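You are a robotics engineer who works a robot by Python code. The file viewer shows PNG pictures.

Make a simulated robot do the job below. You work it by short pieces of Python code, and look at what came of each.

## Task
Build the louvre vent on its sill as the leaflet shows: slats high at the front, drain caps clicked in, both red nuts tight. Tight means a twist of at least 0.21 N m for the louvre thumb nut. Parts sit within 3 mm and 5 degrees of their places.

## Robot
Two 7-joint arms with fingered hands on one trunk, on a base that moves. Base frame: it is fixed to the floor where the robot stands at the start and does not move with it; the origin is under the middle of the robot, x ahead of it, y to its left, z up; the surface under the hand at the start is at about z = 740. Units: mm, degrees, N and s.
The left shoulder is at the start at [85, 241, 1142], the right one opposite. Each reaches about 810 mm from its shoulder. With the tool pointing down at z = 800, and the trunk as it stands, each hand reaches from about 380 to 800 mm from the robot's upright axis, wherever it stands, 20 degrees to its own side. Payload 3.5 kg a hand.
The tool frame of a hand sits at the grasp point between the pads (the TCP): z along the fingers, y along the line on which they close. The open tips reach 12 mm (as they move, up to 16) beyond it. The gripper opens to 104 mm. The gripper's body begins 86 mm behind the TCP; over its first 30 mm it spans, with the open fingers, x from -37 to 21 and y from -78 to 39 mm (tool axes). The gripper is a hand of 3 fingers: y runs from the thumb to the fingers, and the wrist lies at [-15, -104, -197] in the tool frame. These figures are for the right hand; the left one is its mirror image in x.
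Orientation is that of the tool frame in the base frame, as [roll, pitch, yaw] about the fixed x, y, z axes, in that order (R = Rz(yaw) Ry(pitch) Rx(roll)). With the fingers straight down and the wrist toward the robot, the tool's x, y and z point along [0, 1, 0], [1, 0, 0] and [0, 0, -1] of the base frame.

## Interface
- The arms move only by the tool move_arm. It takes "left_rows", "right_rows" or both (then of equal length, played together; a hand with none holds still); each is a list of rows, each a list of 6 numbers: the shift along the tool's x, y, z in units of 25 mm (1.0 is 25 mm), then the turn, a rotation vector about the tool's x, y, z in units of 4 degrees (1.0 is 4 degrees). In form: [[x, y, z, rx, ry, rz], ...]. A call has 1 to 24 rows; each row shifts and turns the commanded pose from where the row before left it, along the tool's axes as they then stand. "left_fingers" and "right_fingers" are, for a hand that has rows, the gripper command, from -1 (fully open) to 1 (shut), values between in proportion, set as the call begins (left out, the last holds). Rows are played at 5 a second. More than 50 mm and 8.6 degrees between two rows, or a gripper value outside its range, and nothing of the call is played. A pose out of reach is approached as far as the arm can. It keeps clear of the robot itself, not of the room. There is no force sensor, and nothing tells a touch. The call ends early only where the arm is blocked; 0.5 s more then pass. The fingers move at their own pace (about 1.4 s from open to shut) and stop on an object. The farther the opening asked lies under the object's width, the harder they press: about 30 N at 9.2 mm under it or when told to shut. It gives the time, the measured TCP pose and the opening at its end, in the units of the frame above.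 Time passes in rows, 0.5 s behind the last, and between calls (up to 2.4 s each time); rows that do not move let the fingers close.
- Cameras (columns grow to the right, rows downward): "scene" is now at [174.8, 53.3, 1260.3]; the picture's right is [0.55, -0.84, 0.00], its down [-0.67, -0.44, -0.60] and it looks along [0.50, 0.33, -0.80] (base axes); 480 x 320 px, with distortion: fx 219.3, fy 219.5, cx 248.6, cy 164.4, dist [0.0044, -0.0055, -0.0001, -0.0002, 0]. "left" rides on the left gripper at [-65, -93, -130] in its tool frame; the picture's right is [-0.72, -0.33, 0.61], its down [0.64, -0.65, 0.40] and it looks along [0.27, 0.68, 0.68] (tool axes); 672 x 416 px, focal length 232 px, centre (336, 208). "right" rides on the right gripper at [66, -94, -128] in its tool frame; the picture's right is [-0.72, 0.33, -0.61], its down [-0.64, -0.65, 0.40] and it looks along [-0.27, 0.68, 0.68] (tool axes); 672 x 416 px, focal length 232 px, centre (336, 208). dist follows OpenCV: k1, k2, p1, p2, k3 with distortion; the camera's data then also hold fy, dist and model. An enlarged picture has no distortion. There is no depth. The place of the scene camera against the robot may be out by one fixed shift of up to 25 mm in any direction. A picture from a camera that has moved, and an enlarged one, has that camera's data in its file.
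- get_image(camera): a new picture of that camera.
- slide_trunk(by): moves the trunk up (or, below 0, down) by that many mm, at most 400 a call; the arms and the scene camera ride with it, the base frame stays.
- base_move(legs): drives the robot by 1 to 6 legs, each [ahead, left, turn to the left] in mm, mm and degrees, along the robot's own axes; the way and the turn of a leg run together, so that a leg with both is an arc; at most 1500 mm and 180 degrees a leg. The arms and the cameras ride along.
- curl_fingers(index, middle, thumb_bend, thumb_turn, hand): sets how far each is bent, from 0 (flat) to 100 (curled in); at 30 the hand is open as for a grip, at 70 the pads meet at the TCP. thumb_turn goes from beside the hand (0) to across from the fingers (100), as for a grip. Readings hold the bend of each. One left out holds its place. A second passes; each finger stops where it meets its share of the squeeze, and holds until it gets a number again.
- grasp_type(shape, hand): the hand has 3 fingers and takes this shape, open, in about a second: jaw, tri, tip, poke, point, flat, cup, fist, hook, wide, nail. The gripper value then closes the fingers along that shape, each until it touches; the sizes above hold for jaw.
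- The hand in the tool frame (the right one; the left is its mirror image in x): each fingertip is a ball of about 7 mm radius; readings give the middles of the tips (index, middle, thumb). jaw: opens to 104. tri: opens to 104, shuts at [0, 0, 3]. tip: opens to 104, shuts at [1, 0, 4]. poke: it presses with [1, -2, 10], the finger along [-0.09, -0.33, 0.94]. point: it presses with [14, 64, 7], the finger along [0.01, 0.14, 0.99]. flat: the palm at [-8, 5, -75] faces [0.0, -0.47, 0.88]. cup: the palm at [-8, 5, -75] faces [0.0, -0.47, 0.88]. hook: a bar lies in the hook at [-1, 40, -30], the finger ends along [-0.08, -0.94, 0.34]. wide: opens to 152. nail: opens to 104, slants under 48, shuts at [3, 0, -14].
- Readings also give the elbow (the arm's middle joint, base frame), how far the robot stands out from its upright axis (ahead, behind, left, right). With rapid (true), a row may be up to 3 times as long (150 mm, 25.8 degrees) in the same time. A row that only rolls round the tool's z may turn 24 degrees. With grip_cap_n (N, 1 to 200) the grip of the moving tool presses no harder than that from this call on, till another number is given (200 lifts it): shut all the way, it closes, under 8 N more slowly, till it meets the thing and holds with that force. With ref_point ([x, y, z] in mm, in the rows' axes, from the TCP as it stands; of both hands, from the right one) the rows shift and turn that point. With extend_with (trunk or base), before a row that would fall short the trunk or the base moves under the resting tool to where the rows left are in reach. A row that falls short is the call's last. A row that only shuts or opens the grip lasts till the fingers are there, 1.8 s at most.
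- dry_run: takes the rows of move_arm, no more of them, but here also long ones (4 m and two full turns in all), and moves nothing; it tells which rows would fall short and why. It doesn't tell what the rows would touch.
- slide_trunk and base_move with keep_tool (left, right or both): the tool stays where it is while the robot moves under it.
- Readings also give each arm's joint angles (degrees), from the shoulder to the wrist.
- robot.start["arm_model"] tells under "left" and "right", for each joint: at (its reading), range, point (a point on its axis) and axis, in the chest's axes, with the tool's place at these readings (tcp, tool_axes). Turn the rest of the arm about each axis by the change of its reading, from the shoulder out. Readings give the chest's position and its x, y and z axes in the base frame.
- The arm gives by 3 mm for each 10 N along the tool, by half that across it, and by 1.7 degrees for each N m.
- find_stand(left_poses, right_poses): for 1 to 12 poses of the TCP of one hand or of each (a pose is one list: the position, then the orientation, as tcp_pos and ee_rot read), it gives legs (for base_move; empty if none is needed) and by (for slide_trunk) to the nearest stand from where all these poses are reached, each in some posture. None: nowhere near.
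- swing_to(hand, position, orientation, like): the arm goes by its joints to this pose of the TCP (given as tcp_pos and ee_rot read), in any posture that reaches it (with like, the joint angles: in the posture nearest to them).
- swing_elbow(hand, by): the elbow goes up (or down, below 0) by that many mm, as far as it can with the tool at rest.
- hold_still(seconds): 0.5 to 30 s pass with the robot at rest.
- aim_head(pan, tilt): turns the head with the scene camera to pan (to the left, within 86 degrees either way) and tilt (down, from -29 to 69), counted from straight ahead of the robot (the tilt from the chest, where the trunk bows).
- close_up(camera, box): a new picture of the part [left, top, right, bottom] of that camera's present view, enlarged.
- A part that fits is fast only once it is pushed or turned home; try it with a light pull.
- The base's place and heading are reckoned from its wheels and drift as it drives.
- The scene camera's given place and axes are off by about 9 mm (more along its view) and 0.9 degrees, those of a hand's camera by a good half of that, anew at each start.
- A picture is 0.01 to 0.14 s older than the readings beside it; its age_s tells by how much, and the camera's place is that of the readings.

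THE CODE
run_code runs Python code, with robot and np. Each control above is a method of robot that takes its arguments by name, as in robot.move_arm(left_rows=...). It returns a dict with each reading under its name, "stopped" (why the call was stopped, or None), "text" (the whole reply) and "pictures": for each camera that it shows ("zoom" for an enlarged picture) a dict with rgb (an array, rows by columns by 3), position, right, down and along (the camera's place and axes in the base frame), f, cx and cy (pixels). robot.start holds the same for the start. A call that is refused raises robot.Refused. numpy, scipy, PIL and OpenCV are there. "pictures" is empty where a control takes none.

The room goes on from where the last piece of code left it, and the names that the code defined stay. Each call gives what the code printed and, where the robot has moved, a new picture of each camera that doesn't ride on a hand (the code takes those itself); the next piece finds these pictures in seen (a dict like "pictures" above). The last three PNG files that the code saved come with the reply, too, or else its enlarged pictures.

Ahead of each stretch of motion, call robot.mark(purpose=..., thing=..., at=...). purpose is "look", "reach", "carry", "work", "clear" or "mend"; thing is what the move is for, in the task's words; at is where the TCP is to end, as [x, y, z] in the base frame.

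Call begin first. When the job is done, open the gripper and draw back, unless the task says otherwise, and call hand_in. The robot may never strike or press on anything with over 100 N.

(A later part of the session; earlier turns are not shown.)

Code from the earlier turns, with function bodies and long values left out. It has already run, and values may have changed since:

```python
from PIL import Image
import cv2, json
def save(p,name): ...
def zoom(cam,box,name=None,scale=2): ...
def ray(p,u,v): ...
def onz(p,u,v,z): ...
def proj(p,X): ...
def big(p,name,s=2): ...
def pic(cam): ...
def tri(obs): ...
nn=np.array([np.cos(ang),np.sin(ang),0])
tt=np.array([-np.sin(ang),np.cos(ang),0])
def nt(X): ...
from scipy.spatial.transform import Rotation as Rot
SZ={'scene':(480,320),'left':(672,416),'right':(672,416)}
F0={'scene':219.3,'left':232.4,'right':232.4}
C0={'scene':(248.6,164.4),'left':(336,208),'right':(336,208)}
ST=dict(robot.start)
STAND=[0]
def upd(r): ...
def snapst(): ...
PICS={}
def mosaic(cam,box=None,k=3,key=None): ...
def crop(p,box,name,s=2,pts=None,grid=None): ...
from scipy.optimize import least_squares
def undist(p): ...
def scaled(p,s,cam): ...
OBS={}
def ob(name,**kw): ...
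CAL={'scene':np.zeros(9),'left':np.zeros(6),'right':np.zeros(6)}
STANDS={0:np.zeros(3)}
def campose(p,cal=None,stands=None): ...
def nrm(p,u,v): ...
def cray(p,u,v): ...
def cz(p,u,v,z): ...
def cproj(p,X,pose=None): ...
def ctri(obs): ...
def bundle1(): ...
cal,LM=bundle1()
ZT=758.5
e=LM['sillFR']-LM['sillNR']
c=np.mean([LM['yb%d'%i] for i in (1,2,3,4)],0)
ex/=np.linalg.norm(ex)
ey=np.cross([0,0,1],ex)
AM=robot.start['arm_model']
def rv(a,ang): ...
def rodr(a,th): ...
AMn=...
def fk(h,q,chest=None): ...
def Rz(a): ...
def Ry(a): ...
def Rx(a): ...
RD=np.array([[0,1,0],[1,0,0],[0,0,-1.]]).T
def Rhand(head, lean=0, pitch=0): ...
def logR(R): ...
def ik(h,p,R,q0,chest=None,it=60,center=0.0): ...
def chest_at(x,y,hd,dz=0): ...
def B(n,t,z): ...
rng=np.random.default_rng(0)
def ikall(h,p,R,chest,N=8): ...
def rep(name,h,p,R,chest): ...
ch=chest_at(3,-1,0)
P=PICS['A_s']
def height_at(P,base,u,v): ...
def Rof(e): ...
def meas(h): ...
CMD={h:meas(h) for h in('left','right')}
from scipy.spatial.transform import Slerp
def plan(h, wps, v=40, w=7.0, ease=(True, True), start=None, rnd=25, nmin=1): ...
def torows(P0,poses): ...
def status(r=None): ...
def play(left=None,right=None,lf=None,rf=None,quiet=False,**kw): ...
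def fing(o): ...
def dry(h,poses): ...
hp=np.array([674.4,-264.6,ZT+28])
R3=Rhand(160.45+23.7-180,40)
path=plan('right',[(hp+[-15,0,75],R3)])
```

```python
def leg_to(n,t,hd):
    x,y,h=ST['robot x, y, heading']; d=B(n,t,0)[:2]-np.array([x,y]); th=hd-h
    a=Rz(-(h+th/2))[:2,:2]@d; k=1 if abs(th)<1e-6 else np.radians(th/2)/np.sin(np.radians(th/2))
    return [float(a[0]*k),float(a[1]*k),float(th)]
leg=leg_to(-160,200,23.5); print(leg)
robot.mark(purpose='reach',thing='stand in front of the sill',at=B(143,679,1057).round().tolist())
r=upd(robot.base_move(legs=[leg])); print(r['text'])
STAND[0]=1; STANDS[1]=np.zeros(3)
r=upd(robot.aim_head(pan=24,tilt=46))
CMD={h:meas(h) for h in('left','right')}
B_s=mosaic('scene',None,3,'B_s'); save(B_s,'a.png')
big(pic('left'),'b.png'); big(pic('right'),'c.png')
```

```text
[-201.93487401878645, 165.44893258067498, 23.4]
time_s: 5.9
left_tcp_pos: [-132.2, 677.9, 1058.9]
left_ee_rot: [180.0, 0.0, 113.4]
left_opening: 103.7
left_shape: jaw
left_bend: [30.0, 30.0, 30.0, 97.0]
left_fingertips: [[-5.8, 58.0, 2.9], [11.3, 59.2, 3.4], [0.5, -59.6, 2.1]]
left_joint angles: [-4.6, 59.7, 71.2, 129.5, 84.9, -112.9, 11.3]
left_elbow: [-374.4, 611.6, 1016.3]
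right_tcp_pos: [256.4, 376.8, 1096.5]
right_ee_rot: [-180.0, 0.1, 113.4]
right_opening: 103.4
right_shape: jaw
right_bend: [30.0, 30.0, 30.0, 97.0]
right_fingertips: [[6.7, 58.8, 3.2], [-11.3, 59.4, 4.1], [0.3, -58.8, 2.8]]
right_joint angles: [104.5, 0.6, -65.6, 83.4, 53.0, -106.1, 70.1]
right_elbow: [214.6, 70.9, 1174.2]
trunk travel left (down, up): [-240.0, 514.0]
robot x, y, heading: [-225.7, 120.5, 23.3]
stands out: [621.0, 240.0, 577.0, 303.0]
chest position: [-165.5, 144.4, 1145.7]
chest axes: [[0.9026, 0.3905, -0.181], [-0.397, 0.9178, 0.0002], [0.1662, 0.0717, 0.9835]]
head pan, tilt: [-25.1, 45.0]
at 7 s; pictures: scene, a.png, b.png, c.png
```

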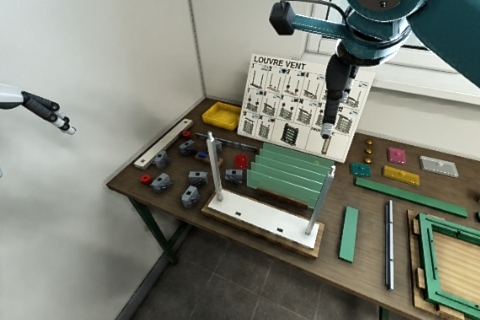

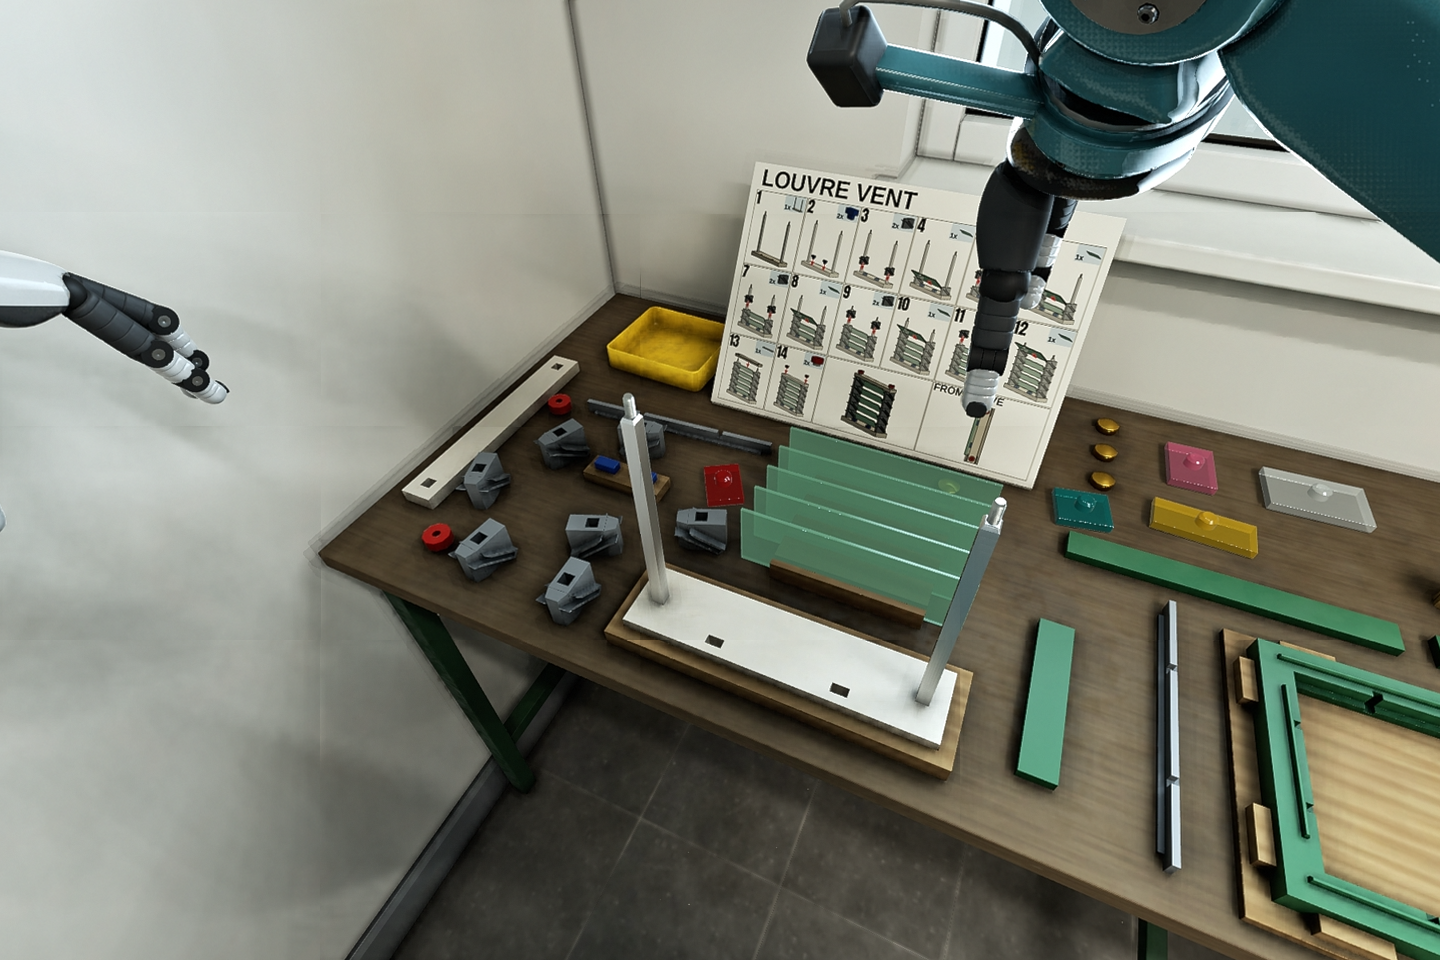

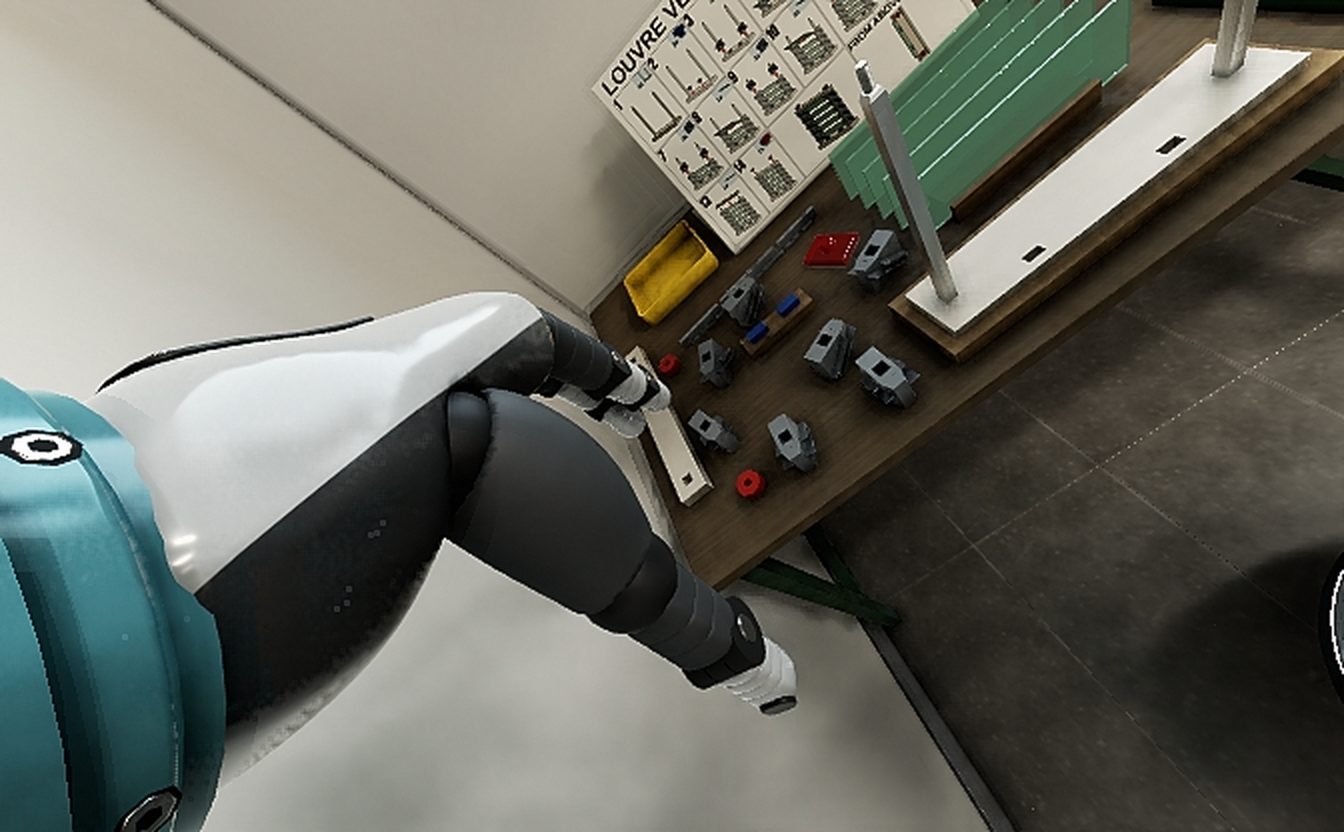

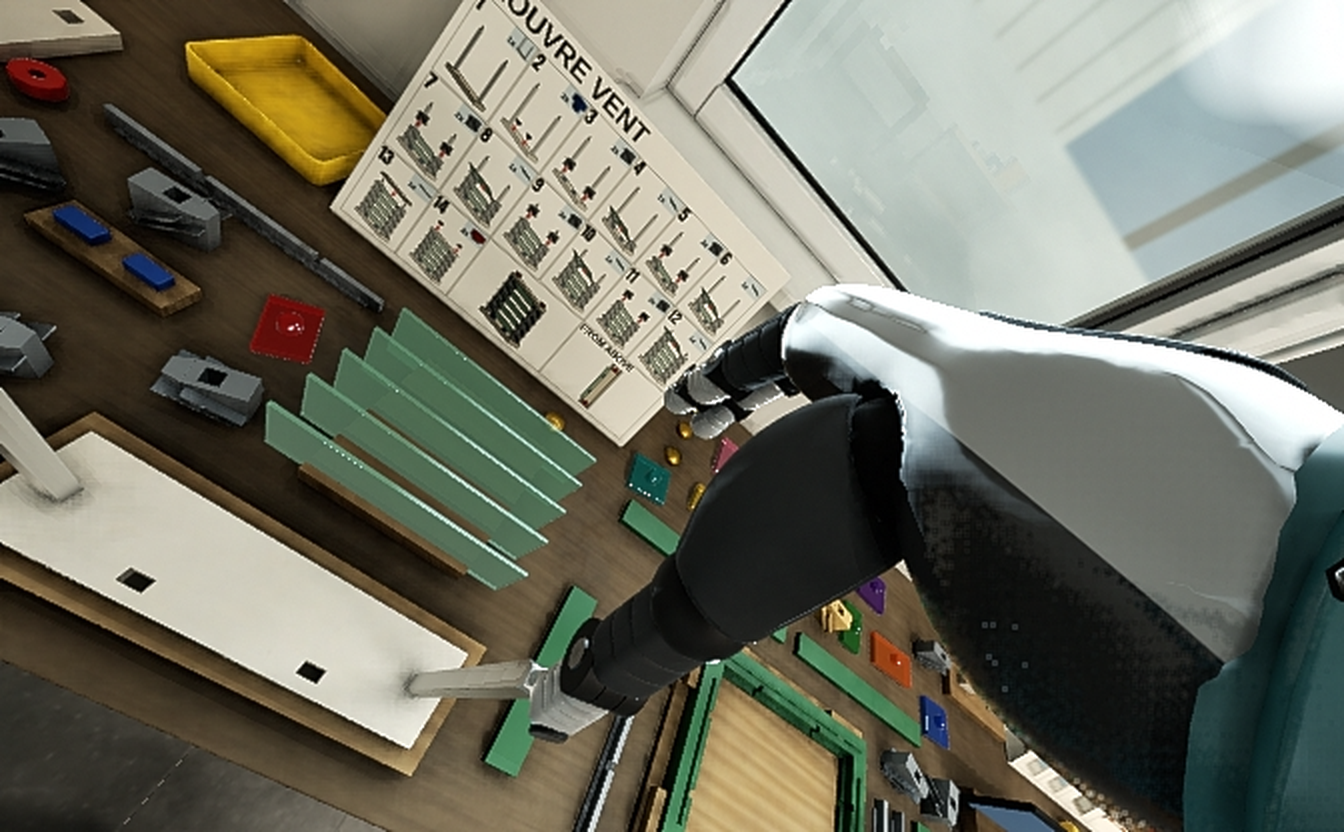

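```python
B_s6=mosaic('scene',[120,110,360,270],6,'B_s6')
B_l=mosaic('left',[280,0,672,290],4,'B_l')
B_r=mosaic('right',[0,0,340,400],4,'B_r')
save(B_s6,'a.png');save(B_l,'b.png');save(B_r,'c.png')
print(B_s6['rgb'].shape,B_l['rgb'].shape,B_r['rgb'].shape)
for k in('A_l','B_l','A_r','B_r'):
    p=PICS[k];h=p['cam'];st=p['st'];R=Rof(st[h+'_ee_rot']); print(k,R.T@(p['position']-np.array(st[h+'_tcp_pos'])),(R.T@p['along']).round(4).tolist(),(R.T@p['right']).round(4).tolist())
```

```text
(960, 1440, 3) (1160, 1568, 3) (1600, 1360, 3)
A_l [ -64.8   -93.37 -131.16] [0.2676, 0.6825, 0.6802] [-0.7205, -0.3269, 0.6114]
B_l [ -64.9   -92.26 -128.3 ] [0.2687, 0.6846, 0.6777] [-0.7183, -0.3262, 0.6144]
A_r [  67.08  -93.48 -127.28] [-0.2677, 0.6819, 0.6808] [-0.7205, 0.3275, -0.6113]
B_r [  64.89  -94.08 -128.31] [-0.2673, 0.6836, 0.6792] [-0.7199, 0.3267, -0.6123]
at 7 s; pictures: a.png, b.png, c.png
```

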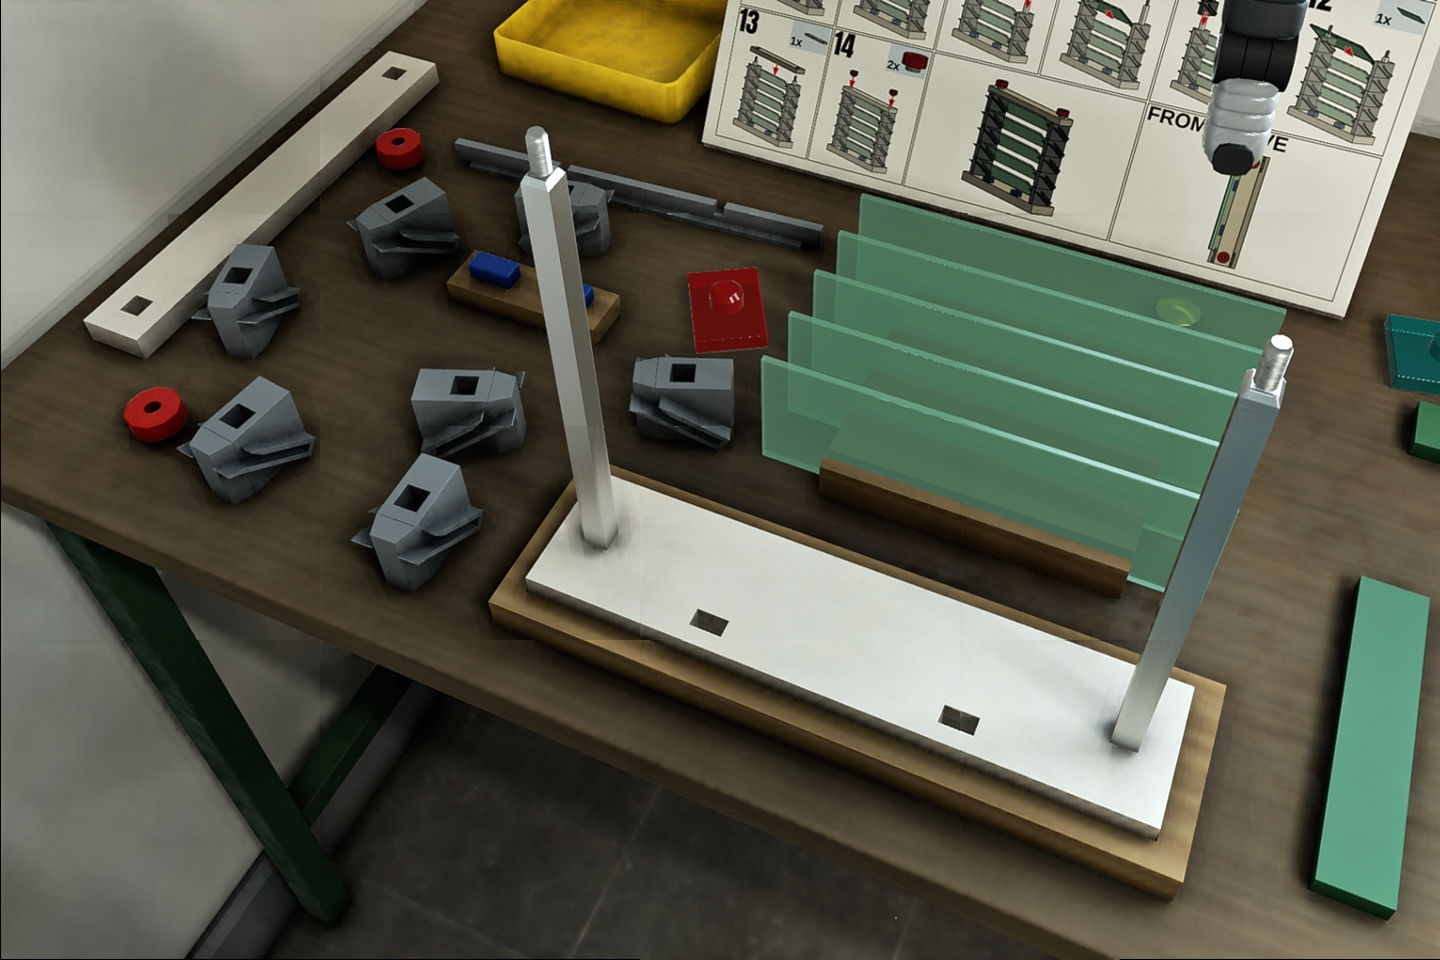

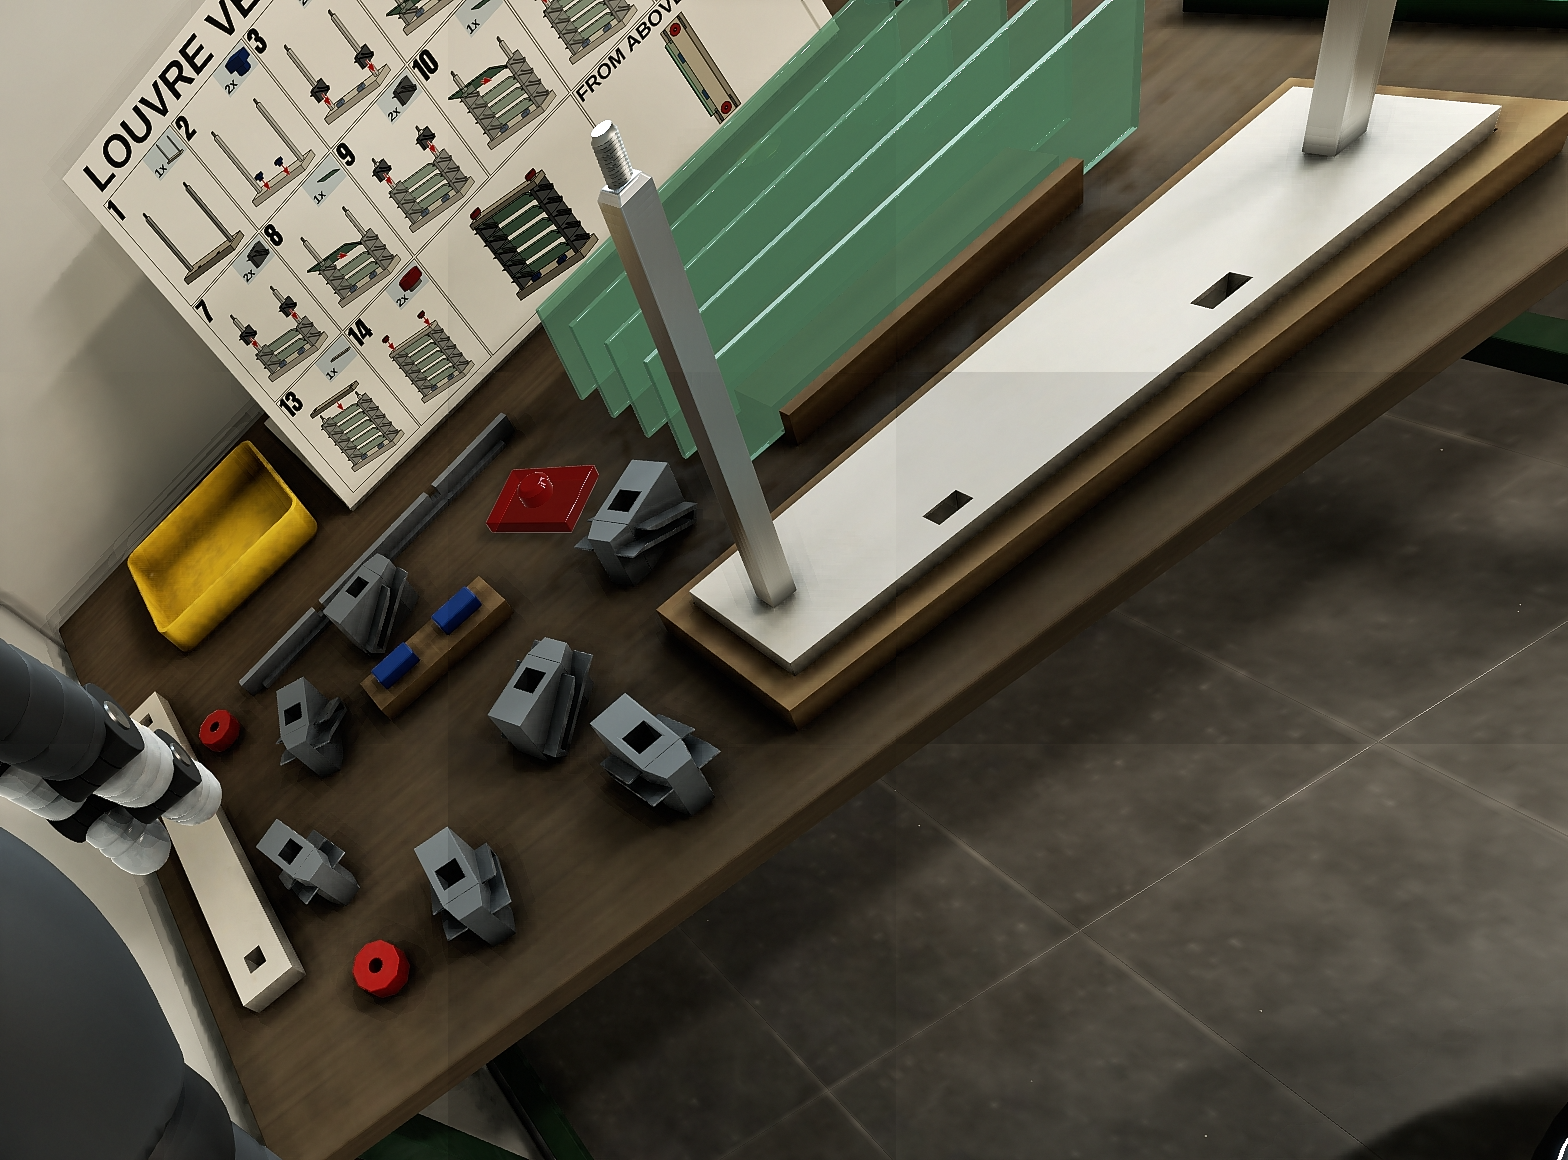

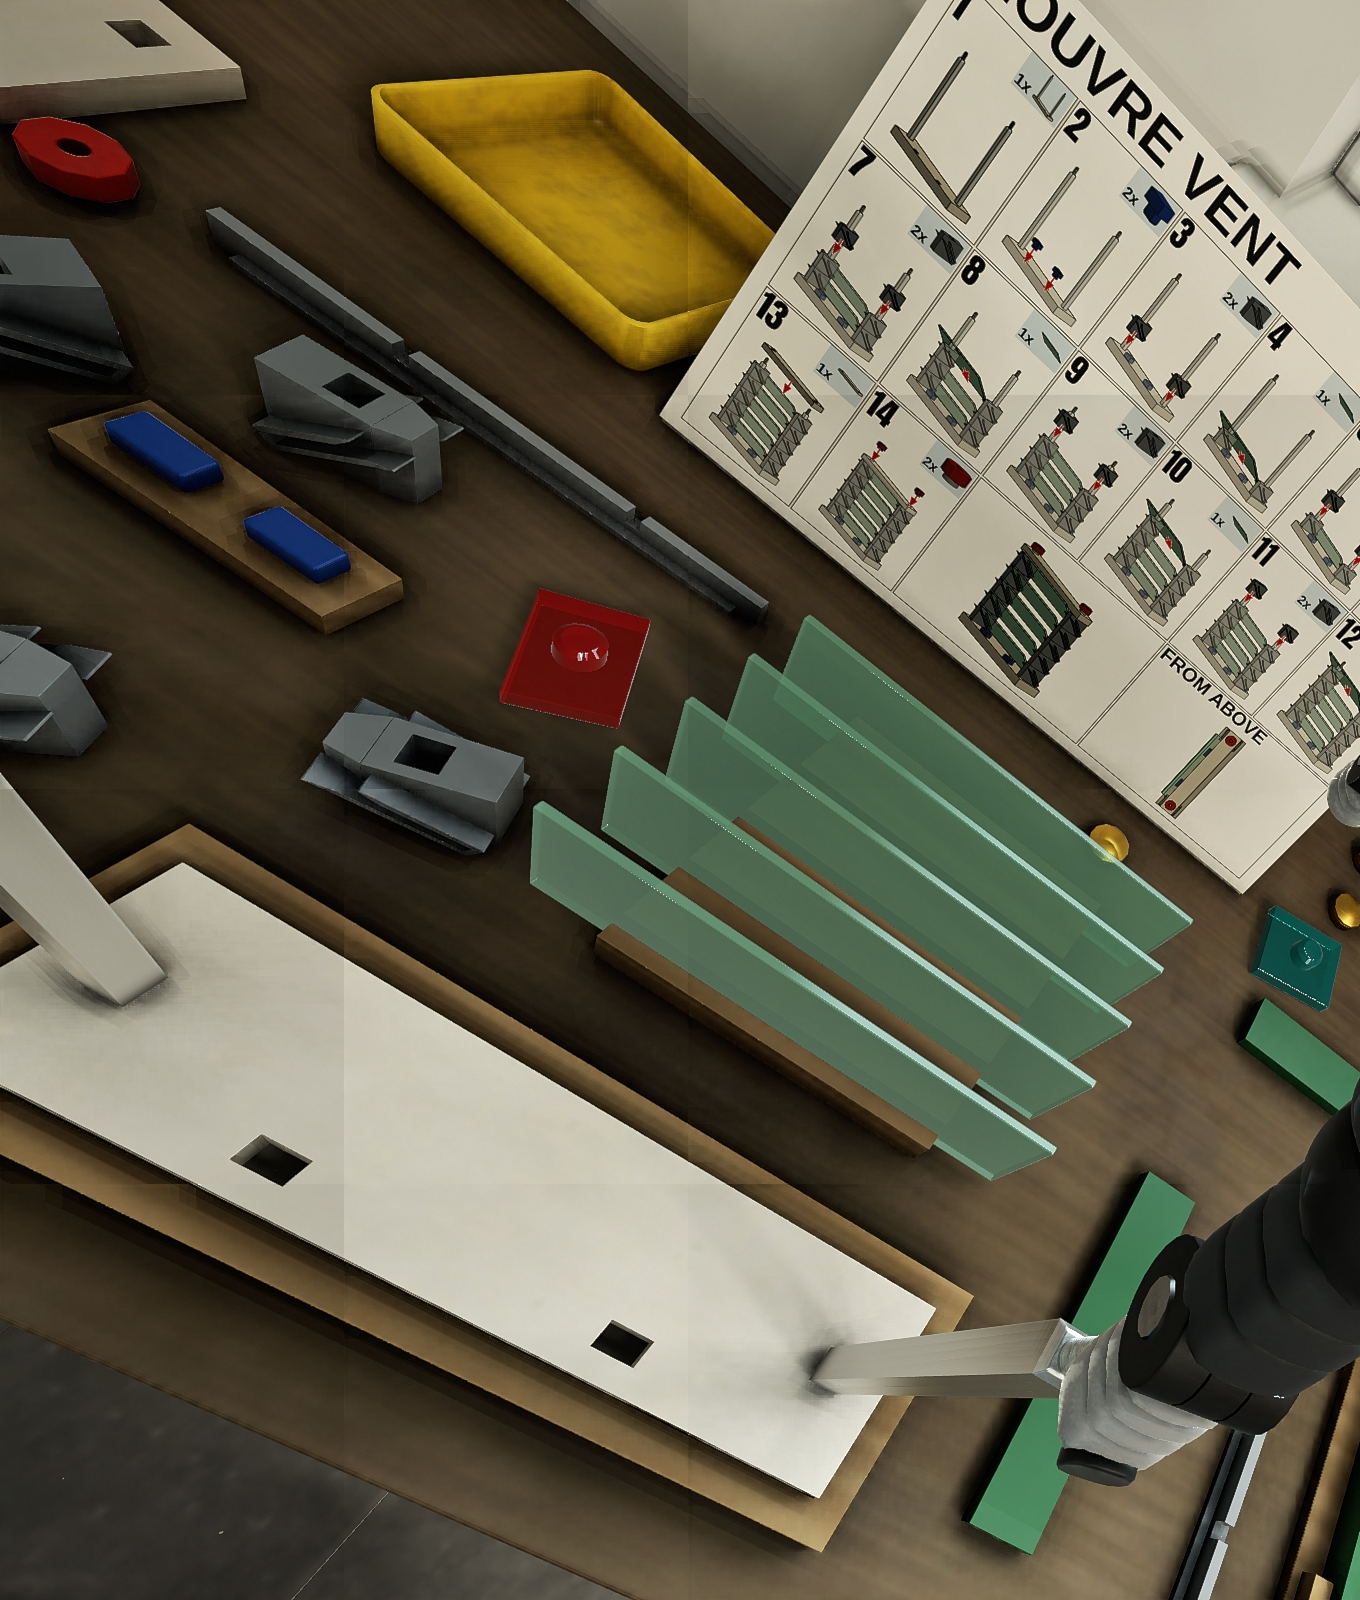

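```python
def camT(p):
    R=np.stack([p['right'],p['down'],p['along']],1); return np.array(p['position']),R
for a,b in(('A_l','A_r'),('B_l','B_r')):
    o1,R1=camT(PICS[a]);o2,R2=camT(PICS[b]); print(R1.T@(o2-o1),np.degrees(logR(R1.T@R2)))
ob('sillFL',B_l=(689,596),B_r=(183,863))
ob('sillNL',B_s6=(526,578),B_l=(792,665))
ob('sillFR',B_s6=(1194,687),B_l=(1293,86),B_r=(936,1308))
ob('sillNR',B_s6=(1157,833),B_l=(1501,105),B_r=(819,1498))
ob('bFL',B_l=(657,610),B_r=(189,824)); ob('bNL',B_s6=(489,601),B_l=(791,712))
ob('bFR',B_s6=(1227,687),B_l=(1289,78),B_r=(974,1296),A_l=(943,767)); ob('bNR',B_s6=(1183,883),B_r=(821,1552))
ob('dLFL',B_s6=(699,609),B_l=(923,515),B_r=(263,1134));ob('dLFR',B_s6=(729,619),B_l=(956,490),B_r=(313,1161));ob('dLNR',B_s6=(720,637),B_l=(973,498),B_r=(281,1187));ob('dLNL',B_s6=(689,626),B_l=(940,525),B_r=(230,1160))
ob('dRFL',B_s6=(946,705),B_l=(1190,303),B_r=(611,1319),A_l=(1018,1105));ob('dRFR',B_s6=(980,717),B_l=(1231,272),B_r=(654,1342),A_l=(1041,1068));ob('dRNR',B_s6=(974,737),B_l=(1253,277),B_r=(634,1368),A_l=(1075,1086));ob('dRNL',B_s6=(938,724),B_l=(1213,309),B_r=(590,1345),A_l=(1053,1124))
ob('leafL',B_s6=(702,143),B_l=(352,505),B_r=(661,416),A_l=(183,1035)); ob('leafR',B_s6=(1340,316),B_r=(1241,892))
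ob('barFR',B_s6=(435,63),B_r=(240,68),B_l=(157,692)); ob('barNL',B_s6=(84,322),B_l=(248,1005)); ob('barNR',B_s6=(139,341),B_l=(303,970))
ob('cbNL',B_s6=(447,283),B_r=(48,431)); ob('cbFL',B_s6=(475,250),B_l=(359,684),B_r=(150,400)); ob('cbFR',B_s6=(620,294),B_l=(481,576),B_r=(401,579),A_l=(346,1222)); ob('cbNR',B_l=(503,600),B_r=(323,617))
ob('sl1L',B_s6=(761,358),B_l=(645,360),B_r=(533,808),A_l=(519,1163)); ob('sl5L',B_s6=(860,196),B_l=(537,314),B_r=(805,619))
ob('sl1Lb',B_s6=(762,453),B_l=(685,459),B_r=(530,882),A_l=(570,1146))
ob('slat5R',B_s6=(1286,310),B_r=(1193,920)); ob('slat1R',B_r=(1056,1151))
ob('studL',B_s6=(537,132),B_l=(602,129))
ob('g3fl',B_s6=(1360,577),B_r=(1149,1173));ob('g3fr',B_s6=(1429,597),B_r=(1195,1202));ob('g3nl',B_s6=(1310,880),B_r=(970,1521));ob('g3nr',B_s6=(1395,907),B_r=(1033,1554))
ob('g1fl',B_r=(1266,999),B_s=(1070,532)); ob('g1nl',B_r=(1242,1038),B_s=(1065,552)); ob('g1fr',B_s=(1400,624)); ob('g1nr',B_s=(1404,648)); ob('frfl',B_s=(1257,638)); ob('bdfl',B_s=(1224,628))
ob('rackNL',B_s6=(820,463),B_l=(788,417),B_r=(597,936)); 
OBS['yu1'].pop('A_l2'); OBS.pop('yu1'); OBS['yh2'].pop('A_s')
STANDS={0:np.zeros(3),1:np.zeros(3)}
def bundle2(ref=1):
    names=list(OBS); X0=np.array([ctri(list(OBS[n].items()))[0] for n in names])
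    O=[(i,k,nrm(PICS[k],*uv),min(PICS[k]['f'],1400)/1.2 if PICS[k]['f']>300 else 219/0.6) for i,n in enumerate(names) for k,uv in OBS[n].items()]
    keys=sorted(set(o[1] for o in O)); I=np.array([o[0] for o in O]); KI=np.array([keys.index(o[1]) for o in O]); XY=np.array([o[2] for o in O]); W=np.array([o[3] for o in O])
    def unpack(x): return {'scene':x[:9],'left':x[9:15],'right':x[15:21]},{0:x[21:24],1:np.zeros(3)},x[24:].reshape(-1,3)
    pri=np.array([.6]*3+[5,5,8]+[12]*3+([.35]*3+[3,3,4])*2+[6,6,.6])
    def res(x):
        cal,stn,X=unpack(x); P=[campose(PICS[k],cal,stn) for k in keys]
        o=np.array([a[0] for a in P])[KI]; R=np.array([a[1] for a in P])[KI]
        Y=np.einsum('ni,nij->nj',X[I]-o,R)
        return np.r_[((Y[:,:2]/Y[:,2:]-XY)*W[:,None]).ravel(),x[:24]/pri]
    s=least_squares(res,np.r_[CAL['scene'],CAL['left'],CAL['right'],0,0,0,X0.ravel()],loss='soft_l1',max_nfev=60)
    cal,stn,X=unpack(s.x); r=res(s.x)
    for j,(i,k,xy,w) in enumerate(O):
        if np.hypot(r[2*j],r[2*j+1])>2.0: print('bad',names[i],k,r[2*j:2*j+2].round(1))
    print('rms',np.sqrt(np.mean(r[:-24]**2)))
    print('sd',np.sqrt(np.diag(np.linalg.inv(s.jac.T@s.jac)))[:24].round(2))
    return cal,stn,dict(zip(names,X))
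cal,stn,LM=bundle2(); print(cal,stn); CAL.update(cal); STANDS.update(stn)
def ntf(X): X=np.asarray(X,float); return np.stack([X@nn,X@tt,X[...,2]],-1).round(1)
for n in LM:
    if n[0]!='y' : print(n,ntf(LM[n]),end='; ')
```

```text
[ 117.69 -362.05   58.69] [ -0.05  33.97 -81.07]
[ 115.83 -361.66   55.61] [ -0.08  34.04 -81.28]
bad g1fr B_s [-2.6  0.1]
bad g1nr A_s [-2.6 -0.2]
bad g1fl sL [-2.4  0. ]
bad g1nl A_s [0.6 5.8]
bad g1nl A_l [-2.   0.8]
bad g1nl B_r [2.7 0. ]
bad g1nl B_s [ 2.2 -0.1]
bad frfl A_r [1.2 1.6]
bad bdfl A_r [0.5 2.4]
bad raill A_r [0.7 2.1]
bad yh1 A_s [-2.1  0.2]
bad gp1 A_s [-0.4  2.4]
bad sillNR s0 [-2.4  2.6]
bad sillNR sL [-3.4  0.7]
bad sillNR B_s6 [ 1.7 -2.9]
bad g3fl sL [-2.   0.4]
bad leafR sL [-2.1  1.1]
bad slat1R sL [-0.8  2.5]
bad slat1R B_r [-0.1 -2.2]
bad leafL B_s6 [ 2.2 -2.1]
bad barNR B_s6 [-0.2  4.8]
bad cbFR A_l [-5.8  0.2]
bad sl1L B_s6 [ 3.8 -4.9]
bad sl1L B_l [43.2  3.1]
bad sl1L A_l [-0.7  2.4]
bad sl1Lb B_s6 [ 3.5 -6.7]
bad sl1Lb B_l [39.   3.4]
bad rackNL B_s6 [-0.1  2.8]
rms 3.0785685040770425
sd [0.19 0.18 0.17 1.19 3.74 3.61 3.79 3.63 5.68 0.17 0.22 0.17 2.39 2.93 3.98 0.22 0.18 0.2  2.7  2.33 4.45 3.81 2.71 0.09]
{'scene': array([ 0.49, -0.17,  0.08,  0.44,  2.15,  0.64,  7.32,  9.55, 22.52]), 'left': array([-0.09, -0.56,  0.15,  0.18,  1.14, -3.19]), 'right': array([ 0.1 ,  0.19,  0.47,  0.65, -0.07,  3.92])} {0: array([-2.17,  5.32,  0.16]), 1: array([0., 0., 0.])}
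g1fr [ 605.9 -172.1  761. ]; g1nr [ 575.  -171.2  761.1]; g1fl [605.5 120.6 761.8]; g1nl [576.2 120.4 759.4]; g2fl [ 605.2 -200.9  762.2]; g2nl [ 575.3 -201.3  761. ]; frfl [520.1 -39.8 778.8]; bdfl [537.3 -22.4 759.1]; raill [546.3  26.7 766.1]; gp1 [ 707.1 -293.   763.5]; gp2 [ 639.6 -291.3  763.2]; sillFR [375.8 200.7 778.6]; sillNR [307.4 201.1 778.4]; g3fl [478.7 136.9 759.9]; g3fr [478.3 106.8 761.7]; leafR [662.8 167.2 756.6]; leafback [847.8 162.3 757.8]; slat1R [437.6 204.1 827.5]; slat5R [571.4 204.  828.8]; sillFL [377.5 494.8 776.5]; sillNL [308.2 494.1 779. ]; bFL [389.3 507.4 769.6]; bNL [295.3 507.8 769.5]; bFR [388.3 186.7 768.3]; bNR [294.5 187.1 768.9]; dLFL [325.5 413.6 779.6]; dLFR [325.4 398.4 779.6]; dLNR [316.3 398.5 779.4]; dLNL [316.5 413.9 778.7]; dRFL [324.6 297.  779.3]; dRFR [324.4 281.1 779.5]; dRNR [315.9 280.8 778.6]; dRNL [315.9 296.6 778.7]; leafL [662.7 574.4 758.2]; barFR [657.9 780.3 766.7]; barNL [361.5 816.4 769. ]; barNR [360.2 777.3 765.5]; cbNL [474.8 651.  762.2]; cbFL [506.1 650.9 763.4]; cbFR [504.3 551.7 764.9]; cbNR [474.7 552.5 763.7]; sl1L [430.7 426.9 840.6]; sl5L [570.1 431.1 827.9]; sl1Lb [431.8 427.5 770. ]; studL [ 341.3  472.  1018.3]; g3nl [321.5 138.4 759. ]; g3nr [321.3 108.  763.4]; rackNL [427.9 396.3 772.8];
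at 7 s; pictures: none, as the robot has not moved
```

```python
def look_at(cam,X,k=6,half=None,key=None):
    # zoom round a 3D point
    p=robot.close_up(camera=cam,box=[0,0,SZ[cam][0]/2,SZ[cam][1]/2])['pictures']['zoom']
    q=dict(p); q.update(f=F0[cam],cx=C0[cam][0],cy=C0[cam][1],cam=cam,stand=STAND[0],st=snapst())
    uv=cproj(q,np.atleast_2d(X)); W,H=SZ[cam]
    lo=uv.min(0);hi=uv.max(0)
    if half is None: half=3
    return mosaic(cam,[lo[0]-half,lo[1]-half,hi[0]+half,hi[1]+half],k,key)
def tips(h,st=None):
    st=st or ST
    return np.array(st[h+'_tcp_pos'])+np.array(st[h+'_fingertips'])@Rof(st[h+'_ee_rot']).T
def draw_ball(im,p,X,r=7,col=(255,0,0)):
    o,R=campose(p); d=X-o; D=np.linalg.norm(d); d/=D; a=np.cross(d,[0,0,1.]); a/=np.linalg.norm(a); b=np.cross(d,a)
    th=np.linspace(0,2*np.pi,40); pts=cproj(p,X+r*(np.outer(np.cos(th),a)+np.outer(np.sin(th),b)))
    cv2.polylines(im,[((pts-0.5)*16).round().astype(np.int32)],True,col,1,cv2.LINE_AA,4)
ims=[]
for h in('left','right'):
    T=tips(h); row=[]
    for X in (T[:2],T[2:]):
        q=look_at(h,X,6); im=q['rgb'].copy()
        for x in X: draw_ball(im,q,x)
        row.append(im[:416,:672])
    ims.append(np.hstack(row))
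Image.fromarray(np.vstack(ims)).save('a.png')
row=[]
for X in (tips('left')[:2],tips('right')[:2],tips('right')[2:]):
    q=look_at('scene',X,6); im=q['rgb'].copy()
    for x in X: draw_ball(im,q,x)
    row.append(im[:320,:480])
Image.fromarray(np.hstack(row)).save('b.png')
```

```text
at 7 s; pictures: a.png, b.png
```

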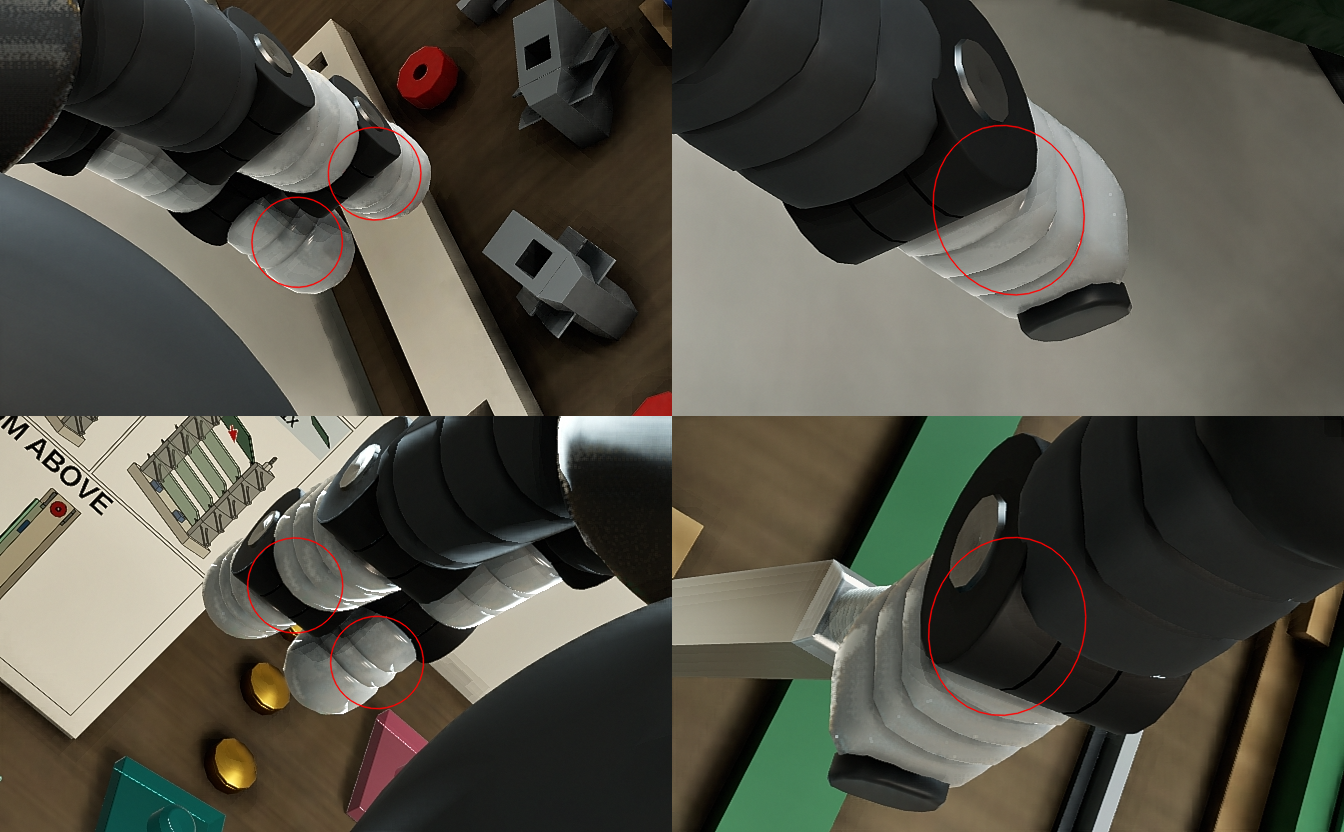

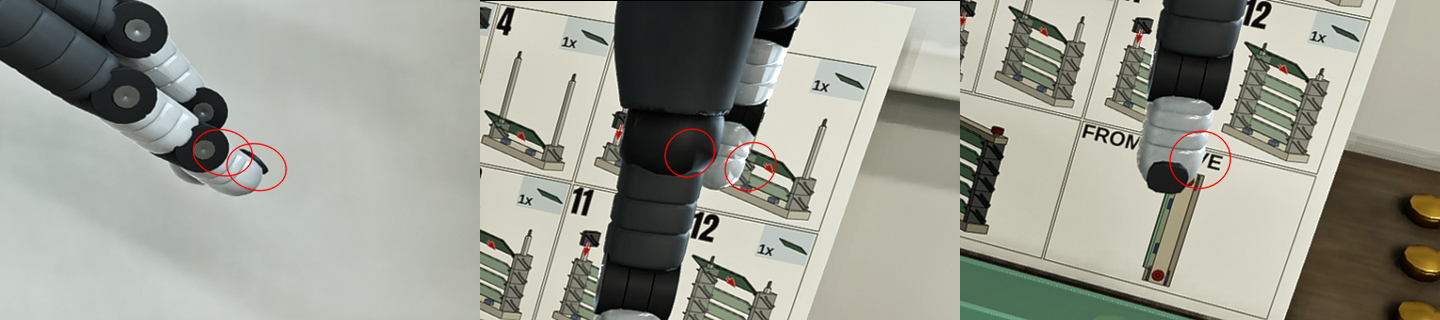

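```python
def tile(ims,name,cols=2,s=1):
    H=max(i.shape[0] for i in ims);W=max(i.shape[1] for i in ims); rows=int(np.ceil(len(ims)/cols))
    out=np.zeros((rows*H,cols*W,3),np.uint8)
    for k,i in enumerate(ims): out[(k//cols)*H:(k//cols)*H+i.shape[0],(k%cols)*W:(k%cols)*W+i.shape[1]]=i
    if s!=1: out=cv2.resize(out,None,fx=s,fy=s,interpolation=cv2.INTER_CUBIC)
    Image.fromarray(out).save(name)
def cut(q,X,hw,hh,s,gam=1.0):
    c=cproj(q,X); M=np.array([[s,0,hw*s-s*(c[0]-.5)-.5],[0,s,hh*s-s*(c[1]-.5)-.5]])
    im=cv2.warpAffine(q['rgb'],M,(int(2*hw*s),int(2*hh*s)),flags=cv2.INTER_CUBIC)
    return (255*(im/255.)**gam).astype(np.uint8)
X=B(341.3,472,1003)
q1=look_at('left',X); q2=look_at('scene',X); X2=B(341,223,1003); q3=look_at('scene',X2); q4=look_at('right',X2)
tile([cut(q1,X,80,80,4),cut(q2,X,80,80,4),cut(q3,X2,80,80,4),cut(q4,X2,160,160,2)],'a.png')
Xc=B(490,601,770); Xn=B(560,735,762); Xn2=B(320,725,762)
qa=look_at('right',Xc); qb=look_at('right',Xn); qc=look_at('left',Xn2); qd=look_at('scene',Xn2)
tile([cut(qa,Xc,320,200,1,.7),cut(qb,Xn,160,100,2,.7),cut(qc,Xn2,107,67,3,.7),cut(qd,Xn2,80,50,4,.7)],'b.png')
qa=mosaic('right',[230,10,342,79],6); qb=mosaic('right',[180,80,292,149],6); qc=mosaic('right',[220,120,332,215],6)
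def rot(im,a,s=1):
    M=cv2.getRotationMatrix2D((im.shape[1]/2,im.shape[0]/2),a,s); M[:,2]+=[(640-im.shape[1])/2,(640-im.shape[0])/2]; return cv2.warpAffine(im,M,(640,640),flags=cv2.INTER_CUBIC)
tile([rot(qa['rgb'],35,2.2),rot(qb['rgb'][100:,300:],35,2.5),rot(qc['rgb'][:380,100:460],35,2),rot(qc['rgb'][300:,340:],35,2.6)],'c.png')
```

```text
at 7 s; pictures: a.png, b.png, c.png
```

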